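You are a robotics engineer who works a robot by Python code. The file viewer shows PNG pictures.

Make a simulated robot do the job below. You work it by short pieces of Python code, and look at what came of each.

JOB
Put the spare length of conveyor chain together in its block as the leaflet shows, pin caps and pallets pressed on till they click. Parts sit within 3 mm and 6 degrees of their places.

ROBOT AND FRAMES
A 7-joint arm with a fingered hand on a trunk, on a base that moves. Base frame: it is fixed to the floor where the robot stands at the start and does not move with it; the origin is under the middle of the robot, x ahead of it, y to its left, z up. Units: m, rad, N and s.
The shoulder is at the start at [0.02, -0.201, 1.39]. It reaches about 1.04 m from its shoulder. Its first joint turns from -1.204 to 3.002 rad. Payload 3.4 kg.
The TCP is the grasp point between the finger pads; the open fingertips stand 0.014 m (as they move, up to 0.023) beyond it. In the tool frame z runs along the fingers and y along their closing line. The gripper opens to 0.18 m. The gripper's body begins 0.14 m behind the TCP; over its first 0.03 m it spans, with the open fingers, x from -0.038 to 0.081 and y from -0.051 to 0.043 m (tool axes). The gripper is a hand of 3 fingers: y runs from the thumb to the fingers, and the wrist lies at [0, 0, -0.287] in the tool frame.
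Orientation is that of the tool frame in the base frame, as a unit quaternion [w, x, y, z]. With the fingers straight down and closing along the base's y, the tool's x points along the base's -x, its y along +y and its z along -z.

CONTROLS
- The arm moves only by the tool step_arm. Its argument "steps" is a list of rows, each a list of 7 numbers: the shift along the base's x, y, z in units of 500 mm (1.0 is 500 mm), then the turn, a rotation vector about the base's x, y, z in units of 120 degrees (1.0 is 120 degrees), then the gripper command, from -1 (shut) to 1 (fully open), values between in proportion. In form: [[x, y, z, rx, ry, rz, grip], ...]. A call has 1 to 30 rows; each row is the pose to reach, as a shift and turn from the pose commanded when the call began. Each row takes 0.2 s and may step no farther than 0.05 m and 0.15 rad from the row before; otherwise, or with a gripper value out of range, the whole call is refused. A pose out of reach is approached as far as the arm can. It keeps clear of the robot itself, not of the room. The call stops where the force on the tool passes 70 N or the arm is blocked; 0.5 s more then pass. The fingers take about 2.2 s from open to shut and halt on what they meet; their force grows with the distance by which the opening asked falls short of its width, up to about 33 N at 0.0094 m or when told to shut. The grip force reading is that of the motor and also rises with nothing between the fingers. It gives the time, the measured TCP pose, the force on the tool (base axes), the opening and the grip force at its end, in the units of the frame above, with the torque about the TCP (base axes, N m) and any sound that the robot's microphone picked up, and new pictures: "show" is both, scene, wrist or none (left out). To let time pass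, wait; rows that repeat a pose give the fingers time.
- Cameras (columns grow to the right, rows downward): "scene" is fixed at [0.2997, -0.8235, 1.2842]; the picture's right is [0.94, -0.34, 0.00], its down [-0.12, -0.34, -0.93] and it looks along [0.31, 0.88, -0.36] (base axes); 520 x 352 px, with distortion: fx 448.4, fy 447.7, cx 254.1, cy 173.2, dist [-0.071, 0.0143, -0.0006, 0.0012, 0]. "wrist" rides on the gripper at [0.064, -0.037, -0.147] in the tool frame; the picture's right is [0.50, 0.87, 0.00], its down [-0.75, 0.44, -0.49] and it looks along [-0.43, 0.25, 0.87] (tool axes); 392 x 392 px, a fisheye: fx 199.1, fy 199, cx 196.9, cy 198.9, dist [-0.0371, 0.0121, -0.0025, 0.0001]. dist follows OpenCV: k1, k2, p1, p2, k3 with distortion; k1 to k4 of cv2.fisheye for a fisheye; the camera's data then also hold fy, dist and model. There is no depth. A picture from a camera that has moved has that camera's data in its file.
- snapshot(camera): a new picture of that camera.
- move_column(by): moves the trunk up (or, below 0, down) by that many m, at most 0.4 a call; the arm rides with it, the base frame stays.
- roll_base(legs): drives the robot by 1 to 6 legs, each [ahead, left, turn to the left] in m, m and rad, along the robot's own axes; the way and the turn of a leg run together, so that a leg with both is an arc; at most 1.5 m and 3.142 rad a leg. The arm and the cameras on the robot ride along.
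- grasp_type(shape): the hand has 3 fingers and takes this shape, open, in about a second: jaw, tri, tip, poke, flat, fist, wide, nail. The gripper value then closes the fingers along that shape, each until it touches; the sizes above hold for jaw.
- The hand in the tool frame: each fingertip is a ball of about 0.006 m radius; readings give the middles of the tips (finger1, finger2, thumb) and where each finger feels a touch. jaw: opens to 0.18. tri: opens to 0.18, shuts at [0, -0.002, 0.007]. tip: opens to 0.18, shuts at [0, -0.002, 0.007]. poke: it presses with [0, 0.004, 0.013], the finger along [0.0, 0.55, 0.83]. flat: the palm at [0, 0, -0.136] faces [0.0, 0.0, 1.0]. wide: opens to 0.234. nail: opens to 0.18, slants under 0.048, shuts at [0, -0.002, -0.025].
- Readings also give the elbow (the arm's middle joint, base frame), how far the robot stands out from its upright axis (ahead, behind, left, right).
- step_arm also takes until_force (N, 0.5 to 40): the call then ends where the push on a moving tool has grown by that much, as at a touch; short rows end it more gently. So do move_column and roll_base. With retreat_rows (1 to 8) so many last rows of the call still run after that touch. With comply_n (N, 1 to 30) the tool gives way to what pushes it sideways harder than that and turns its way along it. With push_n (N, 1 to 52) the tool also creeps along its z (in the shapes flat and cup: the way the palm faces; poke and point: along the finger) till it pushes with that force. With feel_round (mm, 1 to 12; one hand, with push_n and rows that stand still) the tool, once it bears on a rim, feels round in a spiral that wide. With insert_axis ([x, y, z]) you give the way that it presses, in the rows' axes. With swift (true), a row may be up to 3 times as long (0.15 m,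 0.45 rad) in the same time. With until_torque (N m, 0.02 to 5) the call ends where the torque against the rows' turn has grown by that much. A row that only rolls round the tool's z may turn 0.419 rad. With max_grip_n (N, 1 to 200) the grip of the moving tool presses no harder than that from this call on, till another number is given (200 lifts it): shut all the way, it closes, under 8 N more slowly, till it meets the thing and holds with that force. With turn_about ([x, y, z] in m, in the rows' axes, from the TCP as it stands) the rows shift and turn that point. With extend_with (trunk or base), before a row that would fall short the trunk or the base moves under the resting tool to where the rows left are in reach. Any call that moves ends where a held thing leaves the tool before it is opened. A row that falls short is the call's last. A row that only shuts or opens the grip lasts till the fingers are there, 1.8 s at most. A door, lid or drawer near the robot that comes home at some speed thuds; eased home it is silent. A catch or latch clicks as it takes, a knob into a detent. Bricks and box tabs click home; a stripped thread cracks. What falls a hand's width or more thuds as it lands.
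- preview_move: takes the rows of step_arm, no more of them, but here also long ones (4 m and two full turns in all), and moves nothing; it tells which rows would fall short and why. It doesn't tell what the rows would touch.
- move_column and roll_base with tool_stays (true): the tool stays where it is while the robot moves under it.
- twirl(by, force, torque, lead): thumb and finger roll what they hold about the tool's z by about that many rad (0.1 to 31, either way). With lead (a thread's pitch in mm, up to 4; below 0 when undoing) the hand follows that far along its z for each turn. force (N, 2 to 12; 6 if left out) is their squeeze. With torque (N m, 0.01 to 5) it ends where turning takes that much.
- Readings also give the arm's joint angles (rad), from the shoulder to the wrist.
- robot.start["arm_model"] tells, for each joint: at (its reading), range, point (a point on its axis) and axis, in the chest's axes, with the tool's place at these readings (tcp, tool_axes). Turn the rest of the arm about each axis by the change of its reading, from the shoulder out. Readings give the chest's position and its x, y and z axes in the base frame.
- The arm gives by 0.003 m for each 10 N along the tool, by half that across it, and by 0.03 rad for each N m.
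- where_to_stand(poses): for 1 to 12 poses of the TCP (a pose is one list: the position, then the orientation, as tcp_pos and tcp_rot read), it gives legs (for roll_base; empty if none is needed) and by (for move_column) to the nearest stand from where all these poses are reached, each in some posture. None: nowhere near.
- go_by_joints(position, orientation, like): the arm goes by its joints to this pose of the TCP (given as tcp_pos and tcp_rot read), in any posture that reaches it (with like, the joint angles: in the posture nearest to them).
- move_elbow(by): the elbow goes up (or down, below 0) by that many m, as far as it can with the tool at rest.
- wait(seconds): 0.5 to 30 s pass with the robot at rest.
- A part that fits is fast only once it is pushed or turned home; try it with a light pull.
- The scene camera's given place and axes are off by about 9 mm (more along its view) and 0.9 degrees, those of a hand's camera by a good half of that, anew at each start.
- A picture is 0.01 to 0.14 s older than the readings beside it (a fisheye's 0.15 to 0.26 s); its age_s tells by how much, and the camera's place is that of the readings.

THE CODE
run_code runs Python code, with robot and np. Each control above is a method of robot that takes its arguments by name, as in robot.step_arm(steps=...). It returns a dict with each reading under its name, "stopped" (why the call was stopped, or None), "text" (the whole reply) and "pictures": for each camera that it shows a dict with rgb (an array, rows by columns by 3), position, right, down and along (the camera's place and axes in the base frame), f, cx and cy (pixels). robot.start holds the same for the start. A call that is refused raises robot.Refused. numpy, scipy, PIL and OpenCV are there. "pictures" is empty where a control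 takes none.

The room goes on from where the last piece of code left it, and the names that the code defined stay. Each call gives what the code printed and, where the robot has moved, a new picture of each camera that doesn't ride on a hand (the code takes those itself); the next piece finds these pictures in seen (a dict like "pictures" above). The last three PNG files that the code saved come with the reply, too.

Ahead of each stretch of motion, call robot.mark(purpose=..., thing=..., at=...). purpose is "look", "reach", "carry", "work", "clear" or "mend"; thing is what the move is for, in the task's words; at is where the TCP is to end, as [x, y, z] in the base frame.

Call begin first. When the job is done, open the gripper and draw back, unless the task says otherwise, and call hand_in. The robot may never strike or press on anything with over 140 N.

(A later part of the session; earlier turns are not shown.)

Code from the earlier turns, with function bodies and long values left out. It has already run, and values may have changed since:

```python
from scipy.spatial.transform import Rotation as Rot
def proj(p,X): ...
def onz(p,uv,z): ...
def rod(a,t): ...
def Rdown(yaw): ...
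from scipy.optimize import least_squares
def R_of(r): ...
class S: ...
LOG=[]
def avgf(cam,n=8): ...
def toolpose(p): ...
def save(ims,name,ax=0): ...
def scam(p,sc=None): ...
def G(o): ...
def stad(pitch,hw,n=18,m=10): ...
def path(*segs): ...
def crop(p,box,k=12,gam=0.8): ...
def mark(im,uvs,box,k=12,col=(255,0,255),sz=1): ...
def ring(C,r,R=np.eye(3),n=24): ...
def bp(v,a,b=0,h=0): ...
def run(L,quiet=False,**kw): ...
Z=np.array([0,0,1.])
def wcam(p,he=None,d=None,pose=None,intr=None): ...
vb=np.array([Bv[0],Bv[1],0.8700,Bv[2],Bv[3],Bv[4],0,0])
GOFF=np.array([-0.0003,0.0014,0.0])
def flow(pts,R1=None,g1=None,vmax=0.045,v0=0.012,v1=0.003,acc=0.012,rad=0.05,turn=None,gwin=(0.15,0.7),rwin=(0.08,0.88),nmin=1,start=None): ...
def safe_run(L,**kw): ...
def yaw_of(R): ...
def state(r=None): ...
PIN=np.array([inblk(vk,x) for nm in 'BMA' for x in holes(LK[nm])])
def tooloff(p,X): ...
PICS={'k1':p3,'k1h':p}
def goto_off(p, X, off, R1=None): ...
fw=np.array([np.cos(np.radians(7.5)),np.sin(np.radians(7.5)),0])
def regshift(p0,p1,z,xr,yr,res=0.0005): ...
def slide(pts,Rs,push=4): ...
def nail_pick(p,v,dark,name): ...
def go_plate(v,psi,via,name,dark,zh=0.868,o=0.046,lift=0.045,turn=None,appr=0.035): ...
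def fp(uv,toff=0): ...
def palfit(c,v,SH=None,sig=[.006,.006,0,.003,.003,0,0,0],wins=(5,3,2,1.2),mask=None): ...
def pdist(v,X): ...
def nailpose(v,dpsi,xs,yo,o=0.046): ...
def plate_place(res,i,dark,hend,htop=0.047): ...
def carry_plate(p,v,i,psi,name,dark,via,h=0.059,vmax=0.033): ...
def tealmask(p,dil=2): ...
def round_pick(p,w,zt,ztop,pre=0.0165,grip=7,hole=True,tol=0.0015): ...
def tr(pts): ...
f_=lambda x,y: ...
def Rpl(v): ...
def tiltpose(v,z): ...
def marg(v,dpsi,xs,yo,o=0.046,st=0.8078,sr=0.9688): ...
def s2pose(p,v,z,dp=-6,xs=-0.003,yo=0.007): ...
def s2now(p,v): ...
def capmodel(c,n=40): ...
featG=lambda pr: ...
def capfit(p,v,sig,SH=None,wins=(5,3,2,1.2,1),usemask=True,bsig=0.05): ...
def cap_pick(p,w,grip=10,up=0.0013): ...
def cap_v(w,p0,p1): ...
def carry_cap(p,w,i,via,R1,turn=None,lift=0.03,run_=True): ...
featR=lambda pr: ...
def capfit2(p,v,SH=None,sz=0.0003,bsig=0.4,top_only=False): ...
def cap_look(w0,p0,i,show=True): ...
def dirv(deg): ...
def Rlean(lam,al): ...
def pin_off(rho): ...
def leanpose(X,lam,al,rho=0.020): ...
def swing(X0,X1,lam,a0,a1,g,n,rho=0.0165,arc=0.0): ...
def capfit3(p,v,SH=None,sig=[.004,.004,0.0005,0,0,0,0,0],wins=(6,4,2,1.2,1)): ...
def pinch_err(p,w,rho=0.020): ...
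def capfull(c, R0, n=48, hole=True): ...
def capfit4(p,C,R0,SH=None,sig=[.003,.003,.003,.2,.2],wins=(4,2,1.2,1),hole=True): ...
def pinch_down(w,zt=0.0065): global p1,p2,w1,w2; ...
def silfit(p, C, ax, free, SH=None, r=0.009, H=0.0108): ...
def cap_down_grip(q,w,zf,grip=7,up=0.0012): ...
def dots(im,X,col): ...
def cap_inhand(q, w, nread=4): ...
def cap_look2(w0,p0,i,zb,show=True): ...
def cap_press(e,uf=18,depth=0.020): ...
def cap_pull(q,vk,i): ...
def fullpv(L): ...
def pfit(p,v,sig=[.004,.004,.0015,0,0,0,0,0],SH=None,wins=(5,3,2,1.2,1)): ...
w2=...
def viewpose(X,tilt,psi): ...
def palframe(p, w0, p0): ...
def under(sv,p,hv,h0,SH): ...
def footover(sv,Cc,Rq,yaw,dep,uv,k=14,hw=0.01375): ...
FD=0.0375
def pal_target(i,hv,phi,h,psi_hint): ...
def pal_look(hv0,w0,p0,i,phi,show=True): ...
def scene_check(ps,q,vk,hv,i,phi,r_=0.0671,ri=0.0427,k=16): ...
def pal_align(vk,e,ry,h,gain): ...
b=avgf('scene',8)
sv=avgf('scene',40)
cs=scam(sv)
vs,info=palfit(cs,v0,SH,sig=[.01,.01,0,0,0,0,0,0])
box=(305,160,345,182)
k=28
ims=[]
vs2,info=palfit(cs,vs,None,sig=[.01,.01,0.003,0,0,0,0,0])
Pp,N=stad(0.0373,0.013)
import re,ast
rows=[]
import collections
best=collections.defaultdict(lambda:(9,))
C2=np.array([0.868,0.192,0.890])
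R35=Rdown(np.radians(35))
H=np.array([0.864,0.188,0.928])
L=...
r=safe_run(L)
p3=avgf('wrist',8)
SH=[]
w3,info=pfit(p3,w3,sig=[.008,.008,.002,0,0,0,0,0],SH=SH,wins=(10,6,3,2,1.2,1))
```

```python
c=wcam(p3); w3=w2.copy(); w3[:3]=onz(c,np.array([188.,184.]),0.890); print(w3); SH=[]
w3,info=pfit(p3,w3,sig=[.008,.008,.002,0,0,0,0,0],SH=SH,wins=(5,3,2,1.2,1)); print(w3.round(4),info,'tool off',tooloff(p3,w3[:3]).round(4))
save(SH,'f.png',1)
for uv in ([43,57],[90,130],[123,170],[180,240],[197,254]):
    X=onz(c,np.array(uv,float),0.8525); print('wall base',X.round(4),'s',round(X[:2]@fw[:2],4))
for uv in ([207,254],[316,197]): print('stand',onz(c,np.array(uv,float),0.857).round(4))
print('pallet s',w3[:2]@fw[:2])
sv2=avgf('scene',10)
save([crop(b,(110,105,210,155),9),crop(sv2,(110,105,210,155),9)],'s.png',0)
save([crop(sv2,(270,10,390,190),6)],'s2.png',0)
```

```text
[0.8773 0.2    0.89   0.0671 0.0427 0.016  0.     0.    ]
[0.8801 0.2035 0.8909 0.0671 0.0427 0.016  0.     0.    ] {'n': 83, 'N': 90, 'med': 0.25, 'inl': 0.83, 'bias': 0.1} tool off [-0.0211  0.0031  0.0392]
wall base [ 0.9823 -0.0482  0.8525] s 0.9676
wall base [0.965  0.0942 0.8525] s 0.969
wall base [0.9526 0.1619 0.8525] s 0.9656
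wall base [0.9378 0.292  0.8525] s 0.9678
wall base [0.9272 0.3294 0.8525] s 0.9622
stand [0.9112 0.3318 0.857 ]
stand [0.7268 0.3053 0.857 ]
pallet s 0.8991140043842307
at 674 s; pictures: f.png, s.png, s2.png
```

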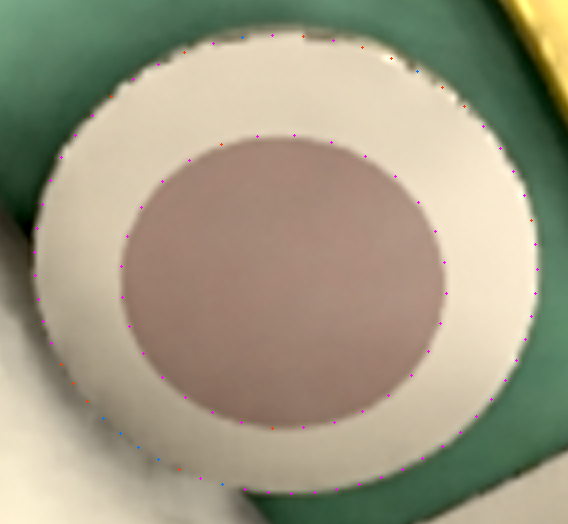

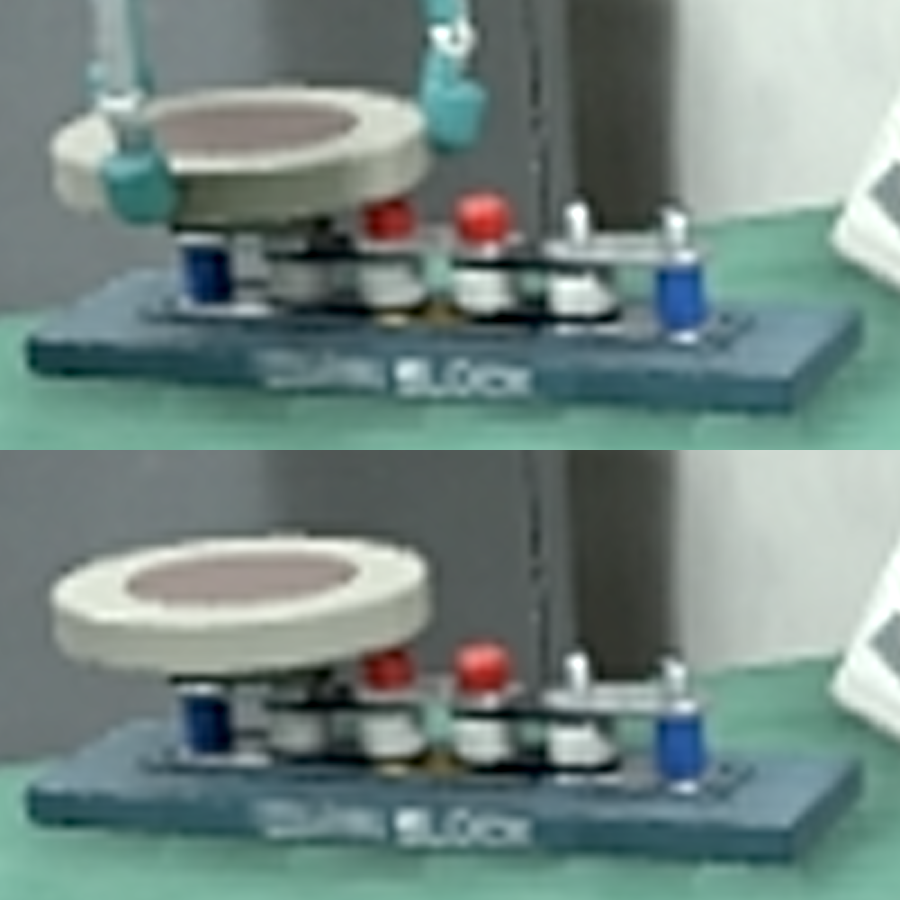

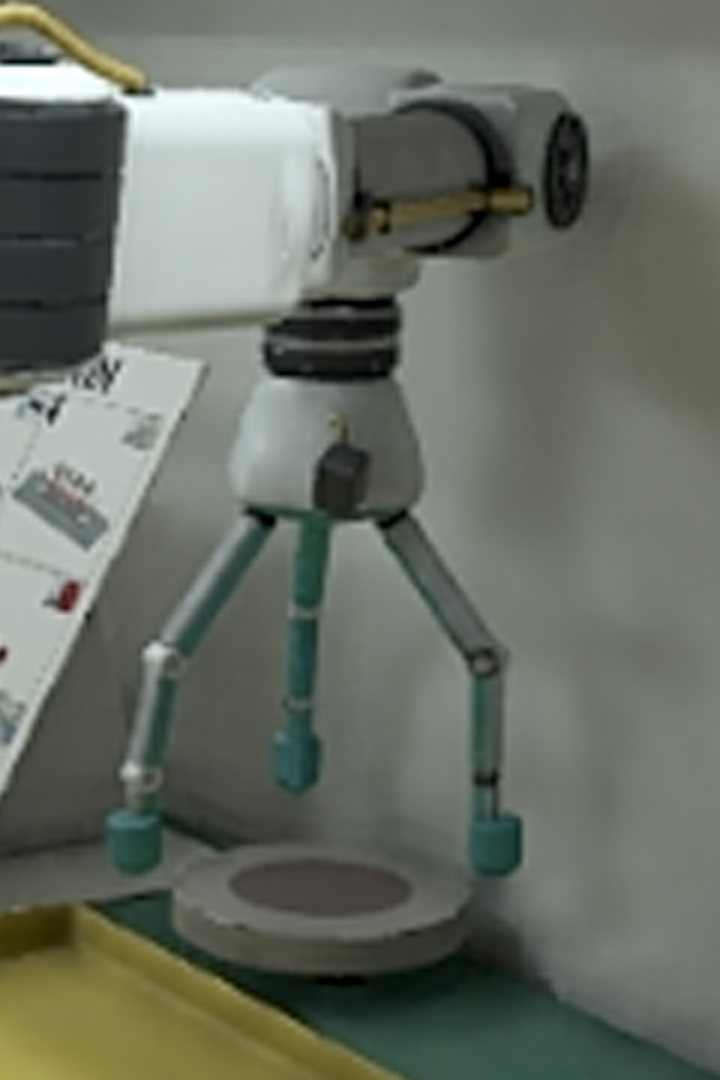

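```python
rows=[]
for t in LOG:
    d={}
    for ln in t.split('\n'):
        if ': ' in ln:
            k_,v_=ln.split(': ',1)
            try: d[k_]=ast.literal_eval(v_)
            except Exception: pass
    if 'stands out' not in d: continue
    x,y,h=d['robot x, y, heading']; P=np.array(d['tcp_pos']); qq=d['tcp_rot']; R=Rot.from_quat(qq[1:]+qq[:1]).as_matrix()
    if R[2,2]>-0.998: continue
    Wp=P-R[:,2]*0.287; el=np.array(d['elbow']); fa=np.degrees(np.arctan2(*(Wp-el)[[1,0]]))
    for nm,az,so in (('ahead',h,d['stands out'][0]),('right',h-np.pi/2,d['stands out'][3])):
        u=np.array([np.cos(az),np.sin(az)]); ext=so-(Wp[:2]-[x,y])@u
        if (Wp-el)[:2]@u>0.03: rows.append((nm,(np.degrees(az)-fa+180)%360-180,ext,(np.degrees(az-yaw_of(R))-210+180)%360-180,d['opening'],d['joint angles'][4],d['joint angles'][5],el[2]-Wp[2]))
A=np.array([r_[1:] for r_ in rows]); A=A[(A[:,0]>-80)&(A[:,0]<20)&(np.abs(A[:,2])>55)]
seen_=set()
for a_ in A[np.argsort(A[:,0])]:
    kx=(round(a_[0]/2),round(a_[1]/0.003))
    if kx not in seen_: seen_.add(kx); print(a_.round(3))
print(robot.start['arm_model'])
print(S.last['stands out'],S.last['chest position'],S.last['trunk travel left (down, up)'])
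```

```text
[-66.318   0.112  89.418   0.155  -1.655   1.578   0.008]
[ -66.161    0.118 -120.957    0.046   -1.614    0.967    0.205]
[-65.001   0.173  64.161   0.03   -2.304   0.787   0.261]
[ -64.87     0.116 -120.861    0.032   -1.593    1.002    0.194]
[-64.047   0.13   57.214   0.029  -2.234   0.92    0.228]
[-62.691   0.174  64.052   0.032  -2.281   0.784   0.259]
[-60.918   0.102 116.936   0.036  -2.054   1.419   0.074]
[-60.915   0.104 122.695   0.045  -2.115   1.365   0.093]
[-40.797   0.091 123.181   0.078  -1.789   1.229   0.126]
[-37.254   0.081  66.235   0.033  -1.581   1.445   0.045]
[-35.235   0.077  66.598   0.015  -1.77    1.618  -0.007]
[-35.179   0.076  66.598   0.016  -1.77    1.616  -0.007]
[-34.931   0.099  66.74    0.046  -1.646   1.487   0.04 ]
[-34.833   0.097  66.126   0.031  -1.841   1.602   0.003]
[-34.715   0.08   91.609   0.012  -1.663   1.414   0.068]
[-34.566   0.076  66.488   0.015  -1.768   1.623  -0.006]
[-34.393   0.079  95.982   0.049  -1.621   1.466   0.046]
[-32.648   0.097  66.959   0.031  -1.637   1.395   0.067]
[-32.491   0.076  66.125   0.02   -1.571   1.419   0.053]
[-31.858   0.078  66.378   0.015  -1.368   1.367   0.07 ]
[-31.043   0.071  66.377   0.018  -1.831   1.635  -0.012]
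[-30.994   0.075  66.378   0.015  -1.358   1.384   0.062]
[-30.729   0.07   66.377   0.018  -1.833   1.627  -0.009]
[-30.638   0.096  64.96    0.036  -1.813   1.559   0.014]
[-30.506   0.072  66.377   0.016  -1.827   1.656  -0.021]
[-30.456   0.098  65.292   0.036  -1.808   1.58    0.008]
[-29.8     0.078  66.126   0.056  -1.6     1.447   0.046]
[-28.997   0.07   66.488   0.016  -1.838   1.669  -0.02 ]
[-28.761   0.071  66.488   0.     -1.833   1.681  -0.03 ]
[-28.734   0.102  65.764   0.18   -1.581   1.463   0.042]
[-27.525   0.076  87.098   0.026  -1.189   1.332   0.078]
[-27.244   0.097  66.74    0.031  -1.649   1.389   0.067]
[-27.236   0.098  68.266   0.046  -1.799   1.695  -0.031]
[-26.792   0.069  66.236   0.021  -1.859   1.552   0.019]
[-26.729   0.097  66.598   0.031  -1.955   1.405   0.073]
[-25.929   0.071 157.416   0.004  -1.667   1.269   0.112]
[-25.894   0.089  63.989   0.014  -2.014   1.539   0.029]
[-25.774   0.099  67.904   0.046  -1.962   1.363   0.088]
[-25.503   0.093  67.321   0.029  -1.82    1.627  -0.006]
[-24.923   0.066  96.395   0.004  -1.593   1.4     0.064]
[-24.911   0.095  68.266   0.029  -1.833   1.602  -0.001]
[-24.822   0.094  67.322   0.029  -1.827   1.616   0.   ]
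[-24.775   0.099  66.598   0.047  -2.117   1.648  -0.01 ]
[-23.905   0.068 148.884   0.056  -1.634   1.309   0.099]
[-23.285   0.071 142.208   0.031  -1.648   1.276   0.11 ]
[-22.98    0.069  66.378   0.021  -1.89    1.578   0.01 ]
[-22.972   0.081 147.071   0.047  -1.637   1.293   0.105]
[-22.735   0.065 148.884   0.056  -1.639   1.271   0.113]
[-22.342   0.217 116.85    0.034  -1.948   0.742   0.273]
[-22.208   0.062  98.952   0.004  -1.573   1.41    0.075]
[ -22.13     0.073 -122.769    0.037   -1.246    1.134    0.141]
[-22.082   0.076 142.208   0.048  -1.653   1.216   0.128]
[-21.977   0.22  116.85    0.024  -1.951   0.735   0.275]
[-21.753   0.061  97.358   0.005  -1.573   1.412   0.075]
[-21.116   0.097  61.401   0.046  -2.072   1.428   0.07 ]
[-20.983   0.071  87.098   0.026  -1.005   1.332   0.073]
[-20.965   0.06   97.457   0.005  -1.573   1.408   0.07 ]
[-20.703   0.216 116.85    0.026  -1.922   0.73    0.276]
[-20.688   0.094  60.928   0.03   -2.084   1.408   0.077]
[-20.126   0.099  61.512   0.046  -2.087   1.377   0.086]
[-19.876   0.097  60.817   0.046  -2.098   1.367   0.091]
[ -19.377    0.069 -122.769    0.024   -1.234    1.112    0.154]
[-18.86    0.07   87.098   0.026  -0.831   1.283   0.087]
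[-18.385   0.096  67.07    0.03   -2.211   1.501   0.047]
[-18.066   0.094  66.598   0.03   -2.21    1.489   0.051]
[-17.513   0.098  66.598   0.047  -2.217   1.449   0.066]
[-16.832   0.224 116.85    0.034  -1.861   0.744   0.273]
[-16.778   0.095  58.118   0.032  -1.676   1.372   0.077]
[-16.754   0.099  58.118   0.046  -1.684   1.321   0.096]
[-16.433   0.14   66.85    0.016  -1.735   1.019   0.192]
[-16.259   0.139  66.85    0.028  -1.735   1.019   0.195]
[-13.339   0.142  66.85    0.028  -1.655   1.066   0.177]
[-13.052   0.08  173.73    0.1    -1.655   1.159   0.149]
[ -9.591   0.08  173.73    0.1    -1.634   1.18    0.145]
[ -7.148   0.047 109.848   0.013  -1.625   1.203   0.136]
[ -6.482   0.046 109.848   0.013  -1.621   1.169   0.146]
[ -6.019   0.048 110.743   0.034  -1.606   1.286   0.107]
[ -2.862   0.081 172.858   0.1    -1.585   1.248   0.118]
[ -2.588   0.065 164.851   0.027  -1.593   1.239   0.123]
[ -2.358   0.062 164.235   0.02   -1.592   1.155   0.15 ]
[ -1.898   0.057 164.235   0.011  -1.59    1.154   0.15 ]
[  4.284   0.04  115.395   0.     -1.546   1.36    0.079]
[ 11.775   0.041 118.801   0.022  -1.517   1.133   0.154]
[ 11.862   0.044 114.824   0.029  -1.536   1.239   0.118]
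[17.334  0.113 66.598  0.026 -1.189  0.819  0.238]
[18.592  0.11  66.488  0.026 -1.072  0.625  0.283]
{'at': [0.07348, 1.98252, -0.32568, 2.15129, -1.34321, 1.15384, 2.02022], 'range': [[-1.15192, 2.96706], [-0.40143, 2.56563], [-2.56563, 2.56563], [0.03491, 2.51327], [-2.86234, 2.86234], [-2.00713, 2.00713], [-3.00197, 3.00197]], 'point': [[0.0183, -0.118, 0.0013], [0.0183, -0.1929, 0.0017], [0.0148, -0.2984, 0.0484], [0.0378, -0.5488, 0.1502], [0.1477, -0.5309, 0.111], [0.3181, -0.3762, 0.0121], [0.3183, -0.3768, -0.0429]], 'axis': [[0.0, -1.0, 0.0058], [-0.9972, -0.0004, -0.0747], [-0.0299, -0.9141, 0.4044], [0.2542, 0.3844, 0.8875], [0.8247, 0.3932, -0.4065], [-0.4348, 0.9005, -0.0111], [0.0033, -0.0108, -0.9999]], 'slides': [False, False, False, False, False, False, False], 'tcp': [0.319, -0.3793, -0.2751], 'tool_axes': [[-1.0, -0.0004, -0.0033], [-0.0003, 0.9999, -0.0108], [0.0033, -0.0108, -0.9999]]}
[0.543, 0.277, 0.26, 0.833] [0.0304, 0.0989, 1.248] [-0.355, 0.188]
at 674 s; pictures: none, as the robot has not moved
```

```python
AM=robot.start['arm_model']; last=S.last
Cp=np.array(last['chest position']); Cr=np.array(last['chest axes']).T
def FK(qj):
    R=np.eye(3); t=np.zeros(3); pts=[]; axs=[]
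    for i in range(7):
        a=R@np.array(AM['axis'][i]); p=R@np.array(AM['point'][i])+t; pts.append(Cp+Cr@p); axs.append(Cr@a)
        Ri=rod(a/np.linalg.norm(a),qj[i]-AM['at'][i]); R=Ri@R; t=Ri@(t-p)+p
    return Cp+Cr@(R@np.array(AM['tcp'])+t),Cr@R@np.array(AM['tool_axes']).T,np.array(pts),np.array(axs)
q0=np.array(last['joint angles']); T0,Rr0,pts,axs=FK(q0); print(T0.round(4),last['tcp_pos'],np.degrees(Rot.from_matrix(Rr0@R_of(last).T).as_rotvec()).round(2)); print(pts.round(3),last['elbow'])
dT=T0-np.array(last['tcp_pos']); dE=pts[3]-np.array(last['elbow'])
def IK(P,R,ez):
    def f(x):
        T,Rq,pt,ax=FK(x); return np.r_[(T-dT-P)*10,Rot.from_matrix(Rq@R.T).as_rotvec(),(pt[3][2]-dE[2]-ez)*3]
    s=least_squares(f,q0); T,Rq,pt,ax=FK(s.x); el=pt[3]-dE; Wp=P-R[:,2]*0.287
    fa=np.degrees(np.arctan2(*(Wp-el)[[1,0]])); da=7.5-fa; ext=np.interp(-da,[-4,7,22,30,35,61],[.04,.046,.061,.070,.076,.102])
    return s.x.round(2),el.round(3),round(da,1),round(0.968-Wp[:2]@fw[:2]-ext,4),round(s.cost,6)
print('now',IK(np.array(last['tcp_pos']),R_of(last),1.2235))
ax_w=np.array([-fw[1],fw[0],0])
Pg=goto_off(p3,w3[:3],[0.001,0.002,-0.001]); print(Pg)
for th in (0,2,3):
    for ez in (1.2,1.12,1.34):
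        print(th,ez,IK(Pg,rod(ax_w,-np.radians(th))@S.R,ez))
c=wcam(p3)
for uv in ([225,78],[250,121],[266,153],[279,179]):
    X=onz(c,np.array(uv,float),0.877); print('tray rim',X.round(4),round(X[:2]@fw[:2],4))
im=crop(p3,(215,90,315,200),9)
for s_ in (0.804,0.808):
    for t_ in np.arange(0.0,0.16,0.005):
        mark(im,proj(c,np.r_[fw[:2]*s_+ax_w[:2]*t_,0.877]),(215,90),9)
save([im],'f.png',1)
```

```text
[0.8576 0.1912 0.9342] [0.8652, 0.188, 0.9283] [-0.02 -0.32  0.25]
[[ 0.145  0.066  1.248]
 [ 0.213  0.034  1.248]
 [ 0.324  0.002  1.24 ]
 [ 0.59  -0.044  1.224]
 [ 0.701 -0.003  1.221]
 [ 0.857  0.193  1.221]
 [ 0.857  0.193  1.166]] [0.5913, -0.0431, 1.2235]
now (array([ 1.19,  1.41, -1.11,  0.91, -1.66,  1.58,  1.58]), array([ 0.592, -0.042,  1.224]), np.float64(-32.7), np.float64(0.0116), np.float64(0.0))
[0.8814 0.2014 0.8877]
0 1.2 (array([ 1.08,  1.32, -0.99,  0.78, -1.71,  1.53,  1.53]), array([ 0.594, -0.014,  1.2  ]), np.float64(-29.3), np.float64(-0.0014), np.float64(0.0))
0 1.12 (array([ 0.67,  1.07,  0.1 ,  0.84, -2.41,  1.81,  1.41]), array([0.578, 0.014, 1.12 ]), np.float64(-24.3), np.float64(0.0043), np.float64(0.0))
0 1.34 (array([ 2.25,  1.01, -3.4 ,  0.91, -0.34,  1.02,  1.27]), array([0.588, 0.055, 1.34 ]), np.float64(-19.0), np.float64(0.0099), np.float64(0.0))
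2 1.2 (array([ 1.02,  1.34, -0.93,  0.85, -1.72,  1.5 ,  1.56]), array([ 0.592, -0.025,  1.2  ]), np.float64(-31.4), np.float64(0.0062), np.float64(0.0))
2 1.12 (array([ 0.61,  1.1 ,  0.08,  0.9 , -2.34,  1.77,  1.45]), array([ 0.577, -0.   ,  1.12 ]), np.float64(-26.7), np.float64(0.0116), np.float64(0.0))
2 1.34 (array([ 2.31,  1.06, -3.34,  0.95, -0.5 ,  0.99,  1.35]), array([0.589, 0.038, 1.34 ]), np.float64(-22.4), np.float64(0.0164), np.float64(0.0))
3 1.2 (array([ 0.98,  1.35, -0.9 ,  0.88, -1.73,  1.48,  1.58]), array([ 0.591, -0.031,  1.2  ]), np.float64(-32.4), np.float64(0.01), np.float64(0.0))
3 1.12 (array([ 0.58,  1.11,  0.07,  0.93, -2.32,  1.76,  1.47]), array([ 0.576, -0.007,  1.12 ]), np.float64(-27.9), np.float64(0.0153), np.float64(0.0))
3 1.34 (array([ 2.33,  1.08, -3.31,  0.97, -0.57,  0.98,  1.39]), array([0.589, 0.03 , 1.34 ]), np.float64(-23.9), np.float64(0.0197), np.float64(0.0))
tray rim [0.7991 0.1168 0.877 ] 0.8075
tray rim [0.7931 0.1669 0.877 ] 0.8081
tray rim [0.7883 0.206  0.877 ] 0.8084
tray rim [0.7822 0.242  0.877 ] 0.8071
at 674 s; pictures: f.png
```

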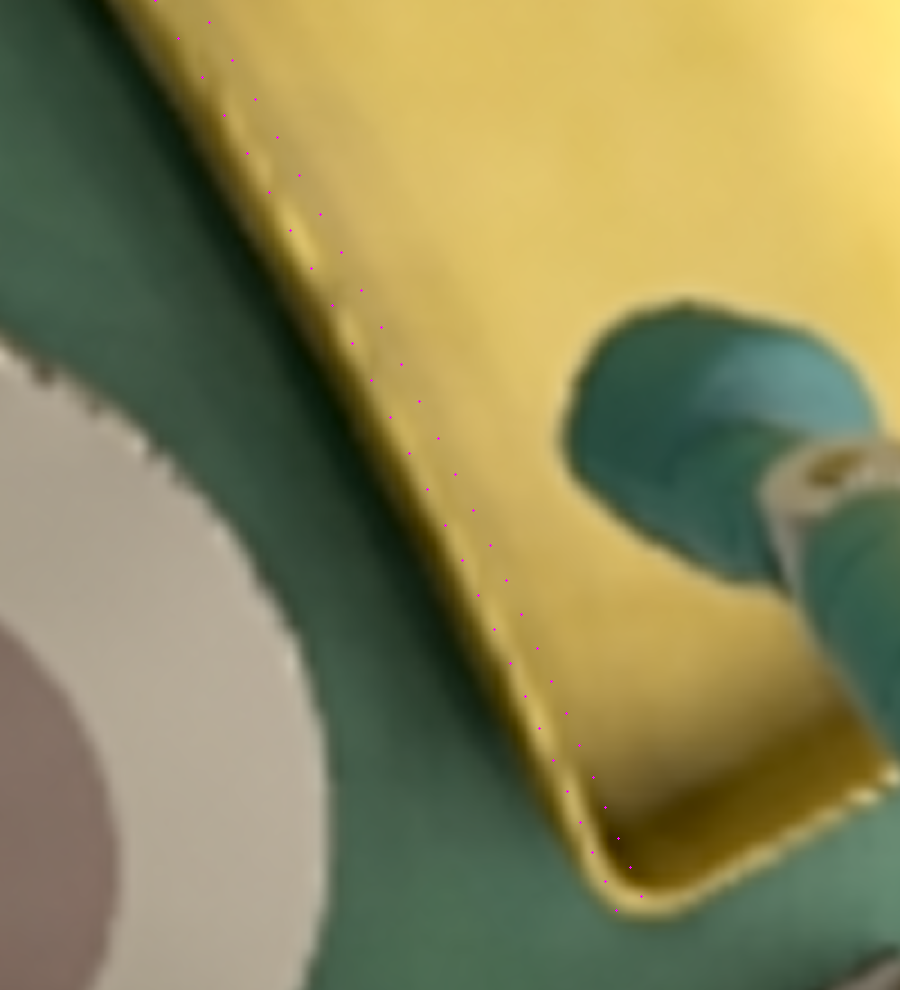

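```python
Rt=rod(ax_w,-np.radians(3.2))@S.R; print('wrist shift',(-Rt[:,2]*0.287).round(4))
P1=goto_off(p3,w3[:3],[0,0,0.021],Rt); print(P1,S.P)
robot.mark(purpose='reach',thing='pallet',at=goto_off(p3,w3[:3],[0,0,0.001],Rt).round(3).tolist())
L=path((S.P+(P1-S.P)*0.4,Rt,G(0.150),2),(P1,Rt,G(0.145),3))
r=run(L,until_force=4); state()
p4=avgf('wrist',8); SH=[]
w4,info=pfit(p4,w3,sig=[.004,.004,.002,0,0,0,0,0],SH=SH); print(w4.round(4),info,'tool off',tooloff(p4,w4[:3]).round(4))
def wallgap(r):
    P=np.array(r['tcp_pos']); R=R_of(r); Wp=P-R[:,2]*0.287; el=np.array(r['elbow']); da=7.5-np.degrees(np.arctan2(*(Wp-el)[[1,0]]))
    return round(da,1),round(0.968-Wp[:2]@fw[:2]-np.interp(-da,[-4,7,22,30,35,61],[.04,.046,.061,.070,.076,.102]),4)
print('wall gap',wallgap(r))
P_,R_=toolpose(p4)
for t_ in r['fingertips']:
    X=P_+R_@(np.array(t_)+GOFF); print('tip',X.round(4),'s',round(X[:2]@fw[:2],4),'rho',round(np.linalg.norm((X-w4[:3])[:2]),4),'over top',round(X[2]-w4[2],4))
save([crop(p4,(60,80,330,300),4)],'w.png',1); sv2=avgf('scene',6); save([crop(sv2,(270,10,390,190),6)],'s2.png',0)
```

```text
wrist shift [-0.0159 -0.0021  0.2866]
[0.8783 0.2025 0.9097] [0.864 0.188 0.928]
{'stopped': None, 'tcp_pos': [0.8784, 0.2025, 0.9098], 'ft_force': [-0.4, -0.4, -0.2], 'opening': 0.1452, 'finger_force': 0.1}
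   joints allow a turn about the tool's z of : [1.396, -4.538]
t 675.9 elbow [0.5933, -0.04, 1.2197] q [1.162, 1.389, -1.11, 0.915, -1.684, 1.494, 1.606] tips [[0.0682, 0.0391, 0.0066], [-0.0682, 0.0396, 0.0078], [0.0001, -0.0789, 0.0074]]
[0.881  0.2027 0.8894 0.0671 0.0427 0.016  0.     0.    ] {'n': 85, 'N': 90, 'med': 0.21, 'inl': 0.86, 'bias': 0.08} tool off [-0.0014 -0.0002  0.0213]
wall gap (np.float64(-34.5), np.float64(0.0113))
tip [0.8008 0.1948 0.8997] s 0.8194 rho 0.0806 over top 0.0102
tip [0.912  0.2737 0.9048] s 0.9399 rho 0.0774 over top 0.0153
tip [0.9243 0.1374 0.9057] s 0.9343 rho 0.0783 over top 0.0162
at 676 s; pictures: scene, w.png, s2.png
```

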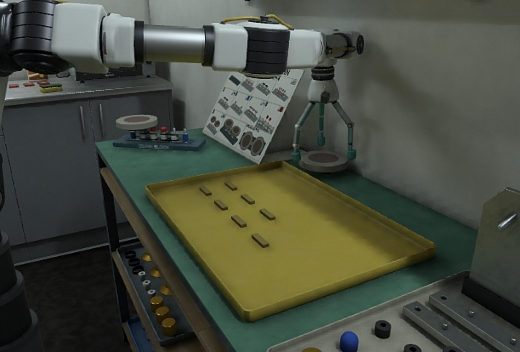

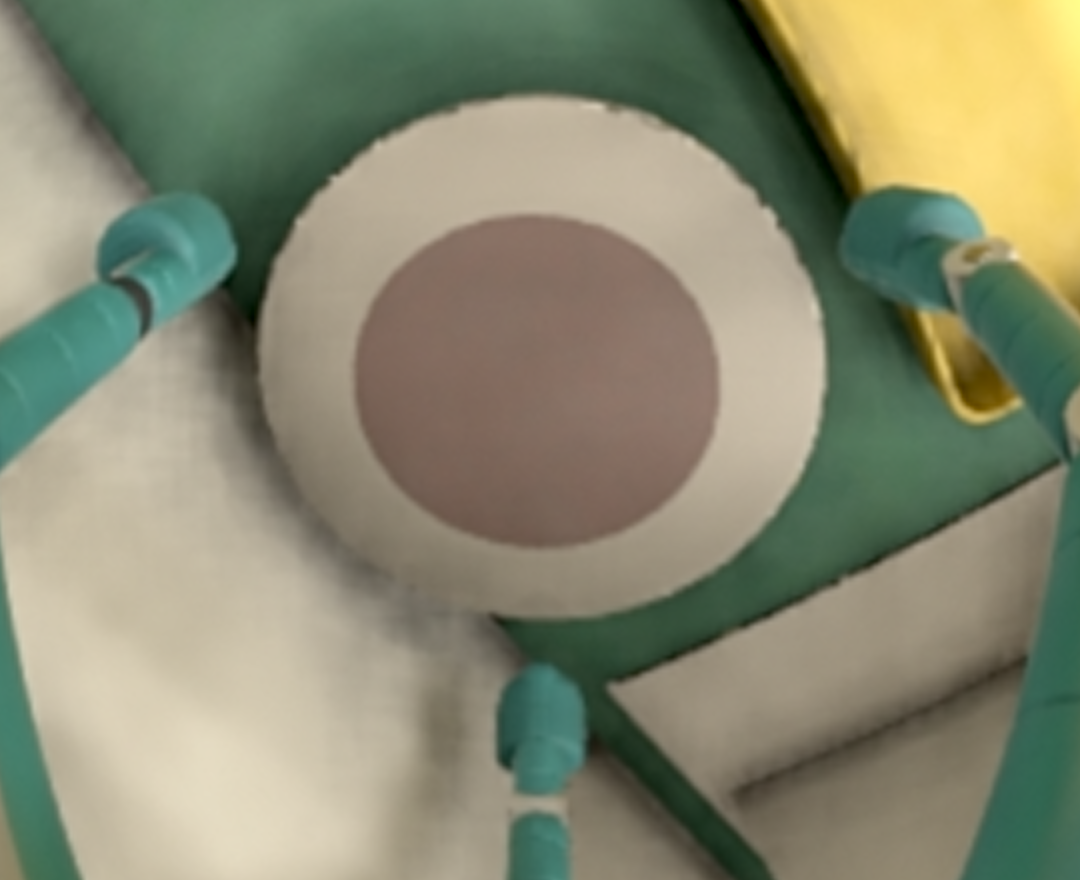

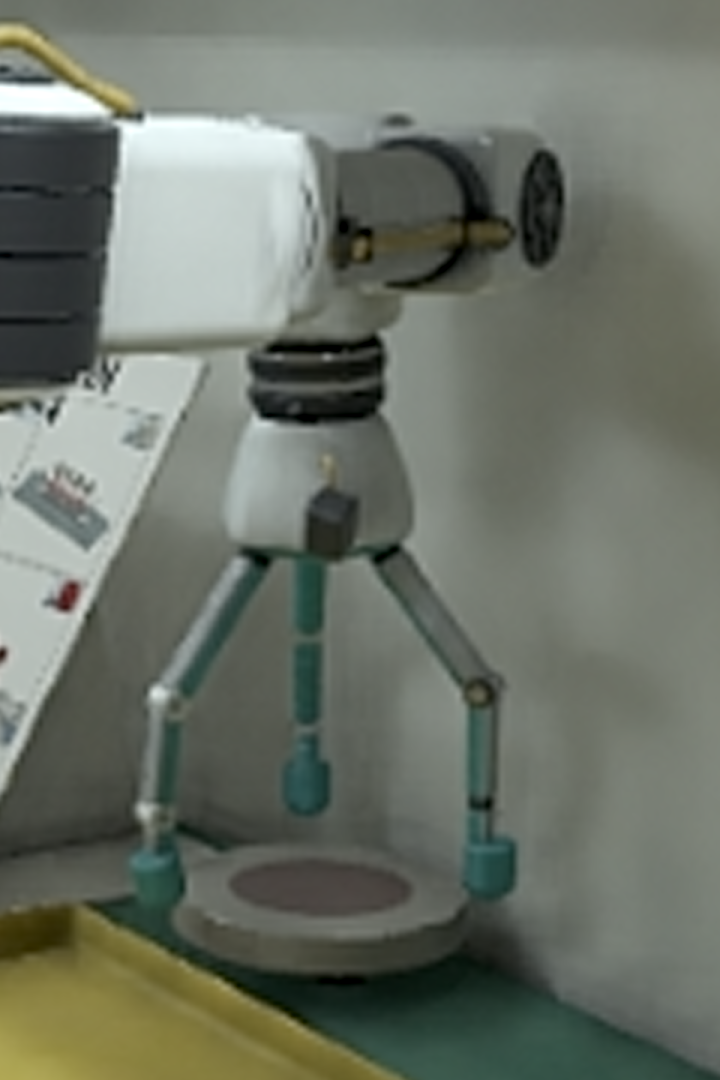

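```python
P2_=S.P+fw*0.0016*np.array([1,1,0])-Z*0.0205 if len(fw)==3 else S.P+np.r_[fw*0.0016,-0.0205]
robot.mark(purpose='reach',thing='pallet',at=P2_.round(3).tolist())
r=run(path((S.P+(P2_-S.P)*[1,1,0.3],S.R,None,1),(P2_,S.R,None,3)),until_force=3)
p5=avgf('wrist',6); w5,info=pfit(p5,w4,sig=[.004,.004,.002,0,0,0,0,0]); print(w5.round(4),info,'tool off',tooloff(p5,w5[:3]).round(4),wallgap(r))
P_,R_=toolpose(p5)
for t_ in r['fingertips']:
    X=P_+R_@(np.array(t_)+GOFF); print('tip',X.round(4),'s',round(X[:2]@fw[:2],4),'rho',round(np.linalg.norm((X-w5[:3])[:2]),4),'over top',round(X[2]-w5[2],4))
if not r['stopped']:
    r=run([(S.P,S.R,G(0.12))],max_grip_n=15); print(r['fingertips'])
p6=avgf('wrist',8); hv,info=palframe(p6,w5,p5); print(hv.round(4),info,np.degrees(hv[3:]).round(2))
P_,R_=toolpose(p6); Rr=R_@Rot.from_rotvec([hv[3],hv[4],0]).as_matrix(); print('pallet axis',Rr[:,2].round(3),'centre',(P_+R_@(hv[:3]+GOFF)).round(4))
save([crop(p6,(60,80,330,300),4)],'w.png',1); sv3=avgf('scene',30); save([crop(sv,(285,135,365,185),12,0.6),crop(sv3,(285,135,365,185),12,0.6)],'s2.png',0)
```

```text
{'stopped': None, 'tcp_pos': [0.8804, 0.2024, 0.8891], 'ft_force': [-0.1, 0.5, -0.4], 'opening': 0.1452, 'finger_force': 0.0}
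   joints allow a turn about the tool's z of : [1.396, -4.538]
[0.8802 0.2032 0.891  0.0671 0.0427 0.016  0.     0.    ] {'n': 87, 'N': 90, 'med': 0.23, 'inl': 0.82, 'bias': 0.1} tool off [-0.0012 -0.0001  0.0003] (np.float64(-33.5), np.float64(0.0106))
tip [0.8014 0.1952 0.8803] s 0.82 rho 0.0792 over top -0.0107
tip [0.9125 0.2742 0.8854] s 0.9405 rho 0.078 over top -0.0056
tip [0.9249 0.138  0.8864] s 0.935 rho 0.079 over top -0.0046
{'stopped': None, 'tcp_pos': [0.8809, 0.2022, 0.8893], 'ft_force': [0.4, -1.6, 1.3], 'opening': 0.1253, 'finger_force': 14.6}
   mean force : [0.26, -0.1, 0.48]
   touch : [[0.0583, 0.0329, 0.0067], [-0.0599, 0.0338, 0.0074], [0.0005, -0.0661, 0.0073]]
   joints allow a turn about the tool's z of : [1.396, -4.538]
[[0.0609, 0.0352, 0.007], [-0.0624, 0.0365, 0.0075], [-0.0001, -0.0688, 0.0071]]
[-0.0009  0.0003  0.0004 -0.0288  0.053 ] {'n': 107, 'N': 120, 'med': 0.13, 'inl': 0.93, 'bias': 0.05} [-1.65  3.04]
pallet axis [-0.004 -0.006 -1.   ] centre [0.8811 0.2029 0.8901]
at 678 s; pictures: scene, w.png, s2.png
```

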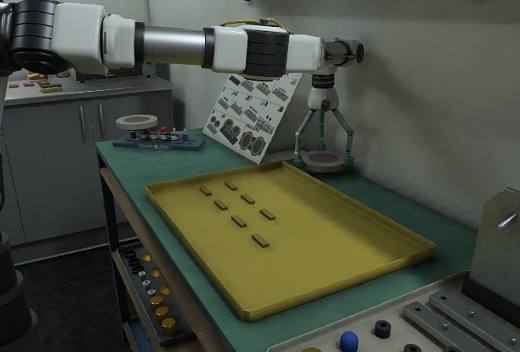

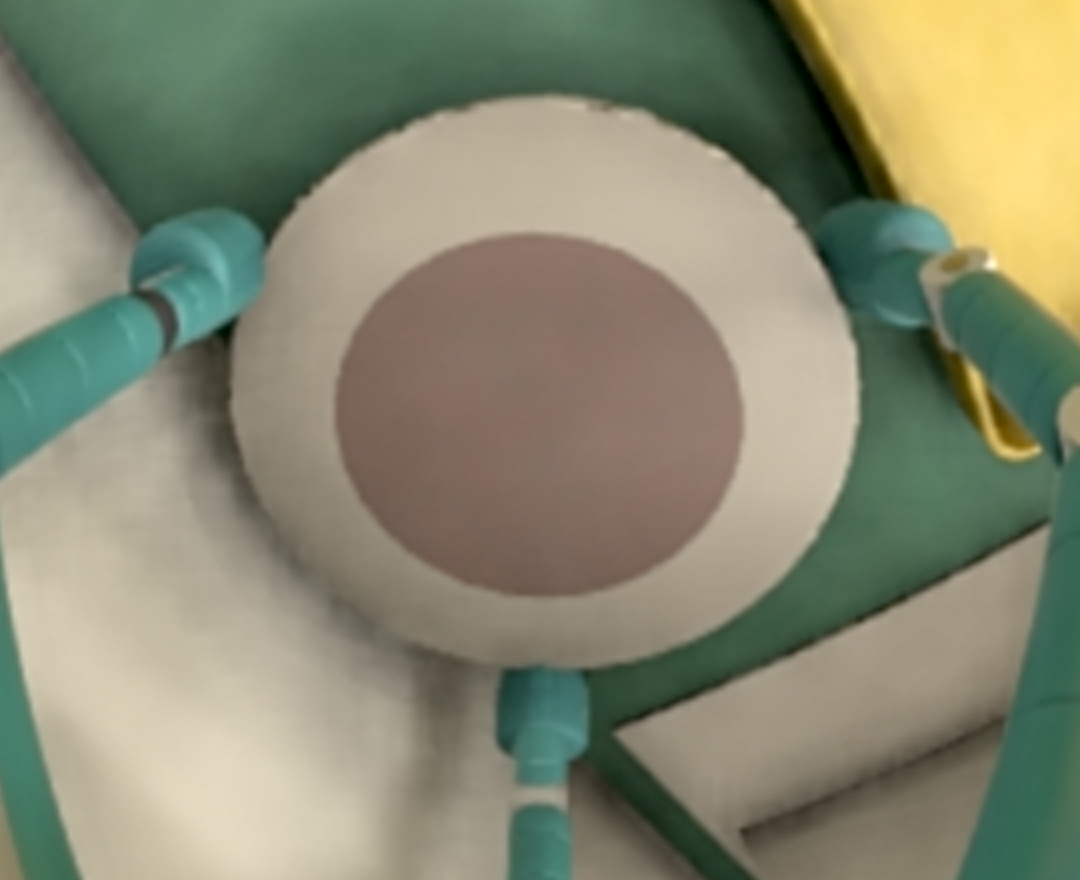

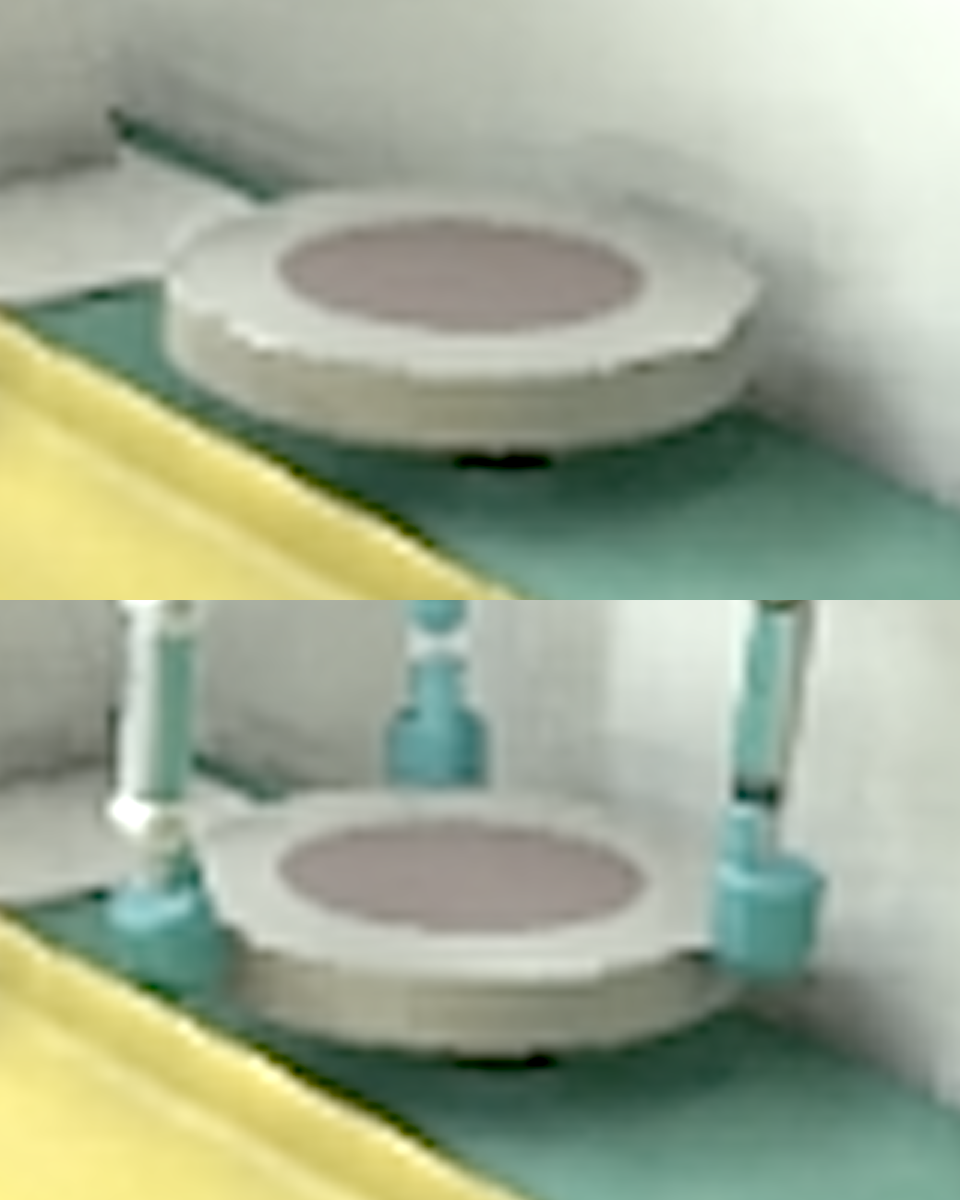

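```python
hvp=hv.copy(); w6=w5.copy(); P_,R_=toolpose(p6); w6[:3]=P_+R_@(hv[:3]+GOFF)
phi0=(np.degrees(yaw_of(R_))-95)%180; print('phi0',phi0)
def pal_target2(i,hv,phi,h,psi_hint):
    psi=np.degrees(vb[3])+phi; psi+=180*np.round((psi_hint-psi)/180); Rp=Rdown(np.radians(psi)); a=(PIN[i]+PIN[i+1])/2
    R1=Rp@Rot.from_rotvec([hv[3],hv[4],0]).as_matrix().T
    return bp(vb,a[0],a[1],0.047+h)-Rp@np.array([0,0,FD])-R1@(hv[:3]+GOFF),R1
Xv=np.array([0.67,0.08,0.99]); Rv=rod(np.cross(Z,dirv(np.radians(85)) if abs(dirv(180)[0]+1)>1e-6 else dirv(85)),np.radians(42))@Rdown(np.radians(42))
print((-Rv[:,2]).round(2))
L1=flow([S.P+Z*0.05-np.r_[fw[:2],0]*0.018,np.array([0.77,0.13,0.975]),Xv],Rv,None,v0=0.006,rwin=(0.45,0.98),v1=0.012,rad=0.04)
Pt,Rt2=pal_target2(4,hv,phi0,0.011,90); print(Pt,np.degrees(yaw_of(Rt2)))
L2=flow([np.array([0.56,0.27,1.0]),Pt+np.array([0,-0.04,0.022]),Pt],Rt2,None,start=L1[-1],rwin=(0.0,0.55))
print(len(L1),len(L2),fullpv(L1)); print(fullpv(L1+L2))
for l in L1: print(l[0].round(3),(l[0]-l[1][:,2]*0.287).round(3))
```

```text
phi0 120.32984110417968
[0.06 0.67 0.74]
[0.5545 0.5775 0.9659] 88.66935320373427
11 16 every row is in reach
every row is in reach
[0.878 0.202 0.895] [0.862 0.2   1.181]
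[0.871 0.201 0.912] [0.856 0.199 1.198]
[0.856 0.194 0.936] [0.84  0.192 1.222]
[0.832 0.177 0.951] [0.816 0.175 1.238]
[0.807 0.158 0.961] [0.791 0.158 1.247]
[0.781 0.139 0.97 ] [0.773 0.175 1.255]
[0.753 0.122 0.977] [0.752 0.193 1.255]
[0.724 0.107 0.982] [0.729 0.213 1.249]
[0.699 0.094 0.986] [0.709 0.233 1.237]
[0.681 0.085 0.988] [0.695 0.255 1.22 ]
[0.67 0.08 0.99] [0.687 0.271 1.203]
at 678 s; pictures: scene
```

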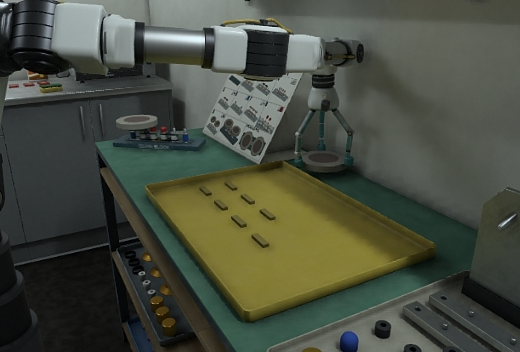

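```python
robot.mark(purpose='carry',thing='pallet',at=Xv.tolist())
r=run(L1,max_grip_n=20); state()
p7=avgf('wrist',8); P_,R_=toolpose(p7); w7=w6.copy(); w7[:3]=P_+R_@(hvp[:3]+GOFF); hv7,info=palframe(p7,w7,p7); print(hv7.round(4),info)
sv=avgf('scene',30); cs=scam(sv); uv=proj(cs,w7[:3]).round().astype(int); print(uv)
save([crop(sv,(uv[0]-40,uv[1]-30,uv[0]+40,uv[1]+35),14,0.55)],'s.png',0)
```

```text
{'stopped': None, 'tcp_pos': [0.6714, 0.0802, 0.9878], 'ft_force': [0.8, 0.2, -2.0], 'opening': 0.1245, 'finger_force': 16.4}
   touch : [[0.057, 0.0343, 0.0083], [-0.0594, 0.0352, 0.0065], [0.0001, -0.0646, 0.0072]]
   joints allow a turn about the tool's z of : [1.047, -4.887]
t 682.3 elbow [0.5729, -0.0215, 1.3781] q [-0.428, 2.009, -0.042, 1.566, -1.382, 1.766, 1.991] tips [[0.0606, 0.0364, 0.0069], [-0.0607, 0.0367, 0.007], [-0.0004, -0.0677, 0.0074]]
[-0.0014  0.0012  0.0017 -0.0252  0.0424] {'n': 116, 'N': 120, 'med': 0.13, 'inl': 0.9, 'bias': -0.09}
[272 144]
at 682 s; pictures: scene, s.png
```

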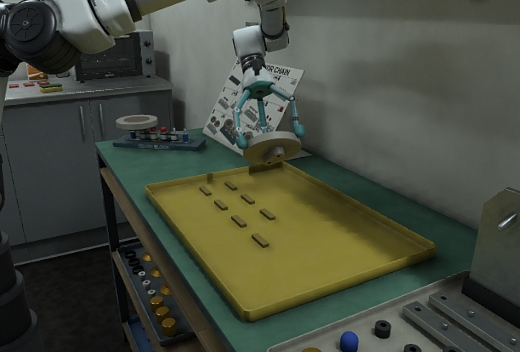

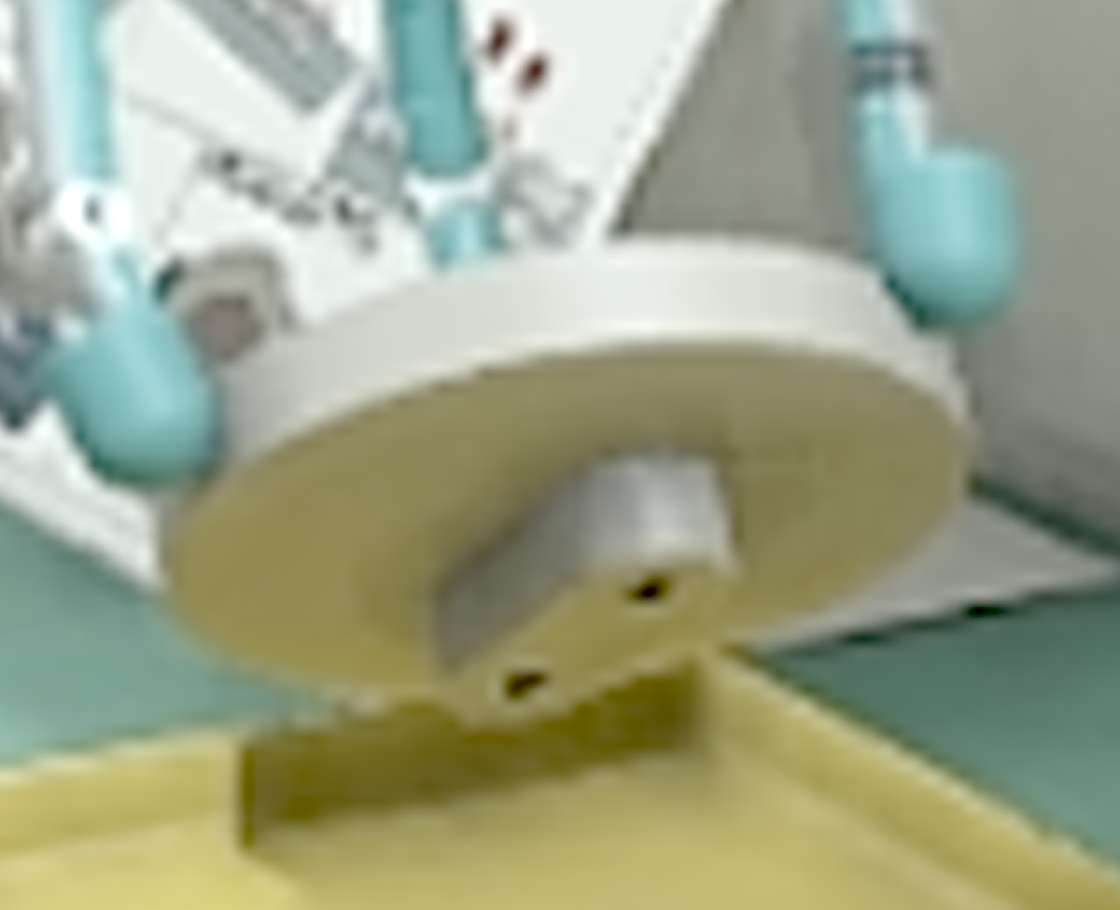

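```python
SH=[]; h0=[(uv[0]-40+648/14-0.5,uv[1]-30+590/14-0.5),(uv[0]-40+525/14-0.5,uv[1]-30+685/14-0.5)]
Cc,Rq,zz=under(sv,p7,hv7,h0,SH)
save([footover(sv,Cc,Rq,zz[0],zz[1],uv,k=16,hw=0.013)],'s.png',0); save(SH,'f.png',1)
phi2=np.degrees(zz[0])%180
Pt,Rt2=pal_target2(4,hv7,phi2,0.011,90); print(Pt,np.degrees(yaw_of(Rt2)))
L2=flow([np.array([0.56,0.27,1.0]),Pt+np.array([0,-0.04,0.022]),Pt],Rt2,None,rwin=(0.0,0.55))
print(len(L2),fullpv(L2))
```

```text
disc [-0.0029  0.0002  0.0078  0.0033  0.0178  0.0668] {'n': 84, 'N': 101, 'med': 0.14, 'inl': 0.83, 'bias': -0.02}
holes [[277.97 155.64]
 [268.91 162.39]] yaw in tool 115.89999999999998 foot depth 0.0375 res [-0.19 -0.01 -0.2   0.08] | plane: yaw 115.5 pitch 0.0368 mid [-0.0002 -0.0004  0.0375]
[0.5551 0.5766 0.9672] 84.25938308551635
16 every row is in reach
at 682 s; pictures: scene, s.png, f.png
```

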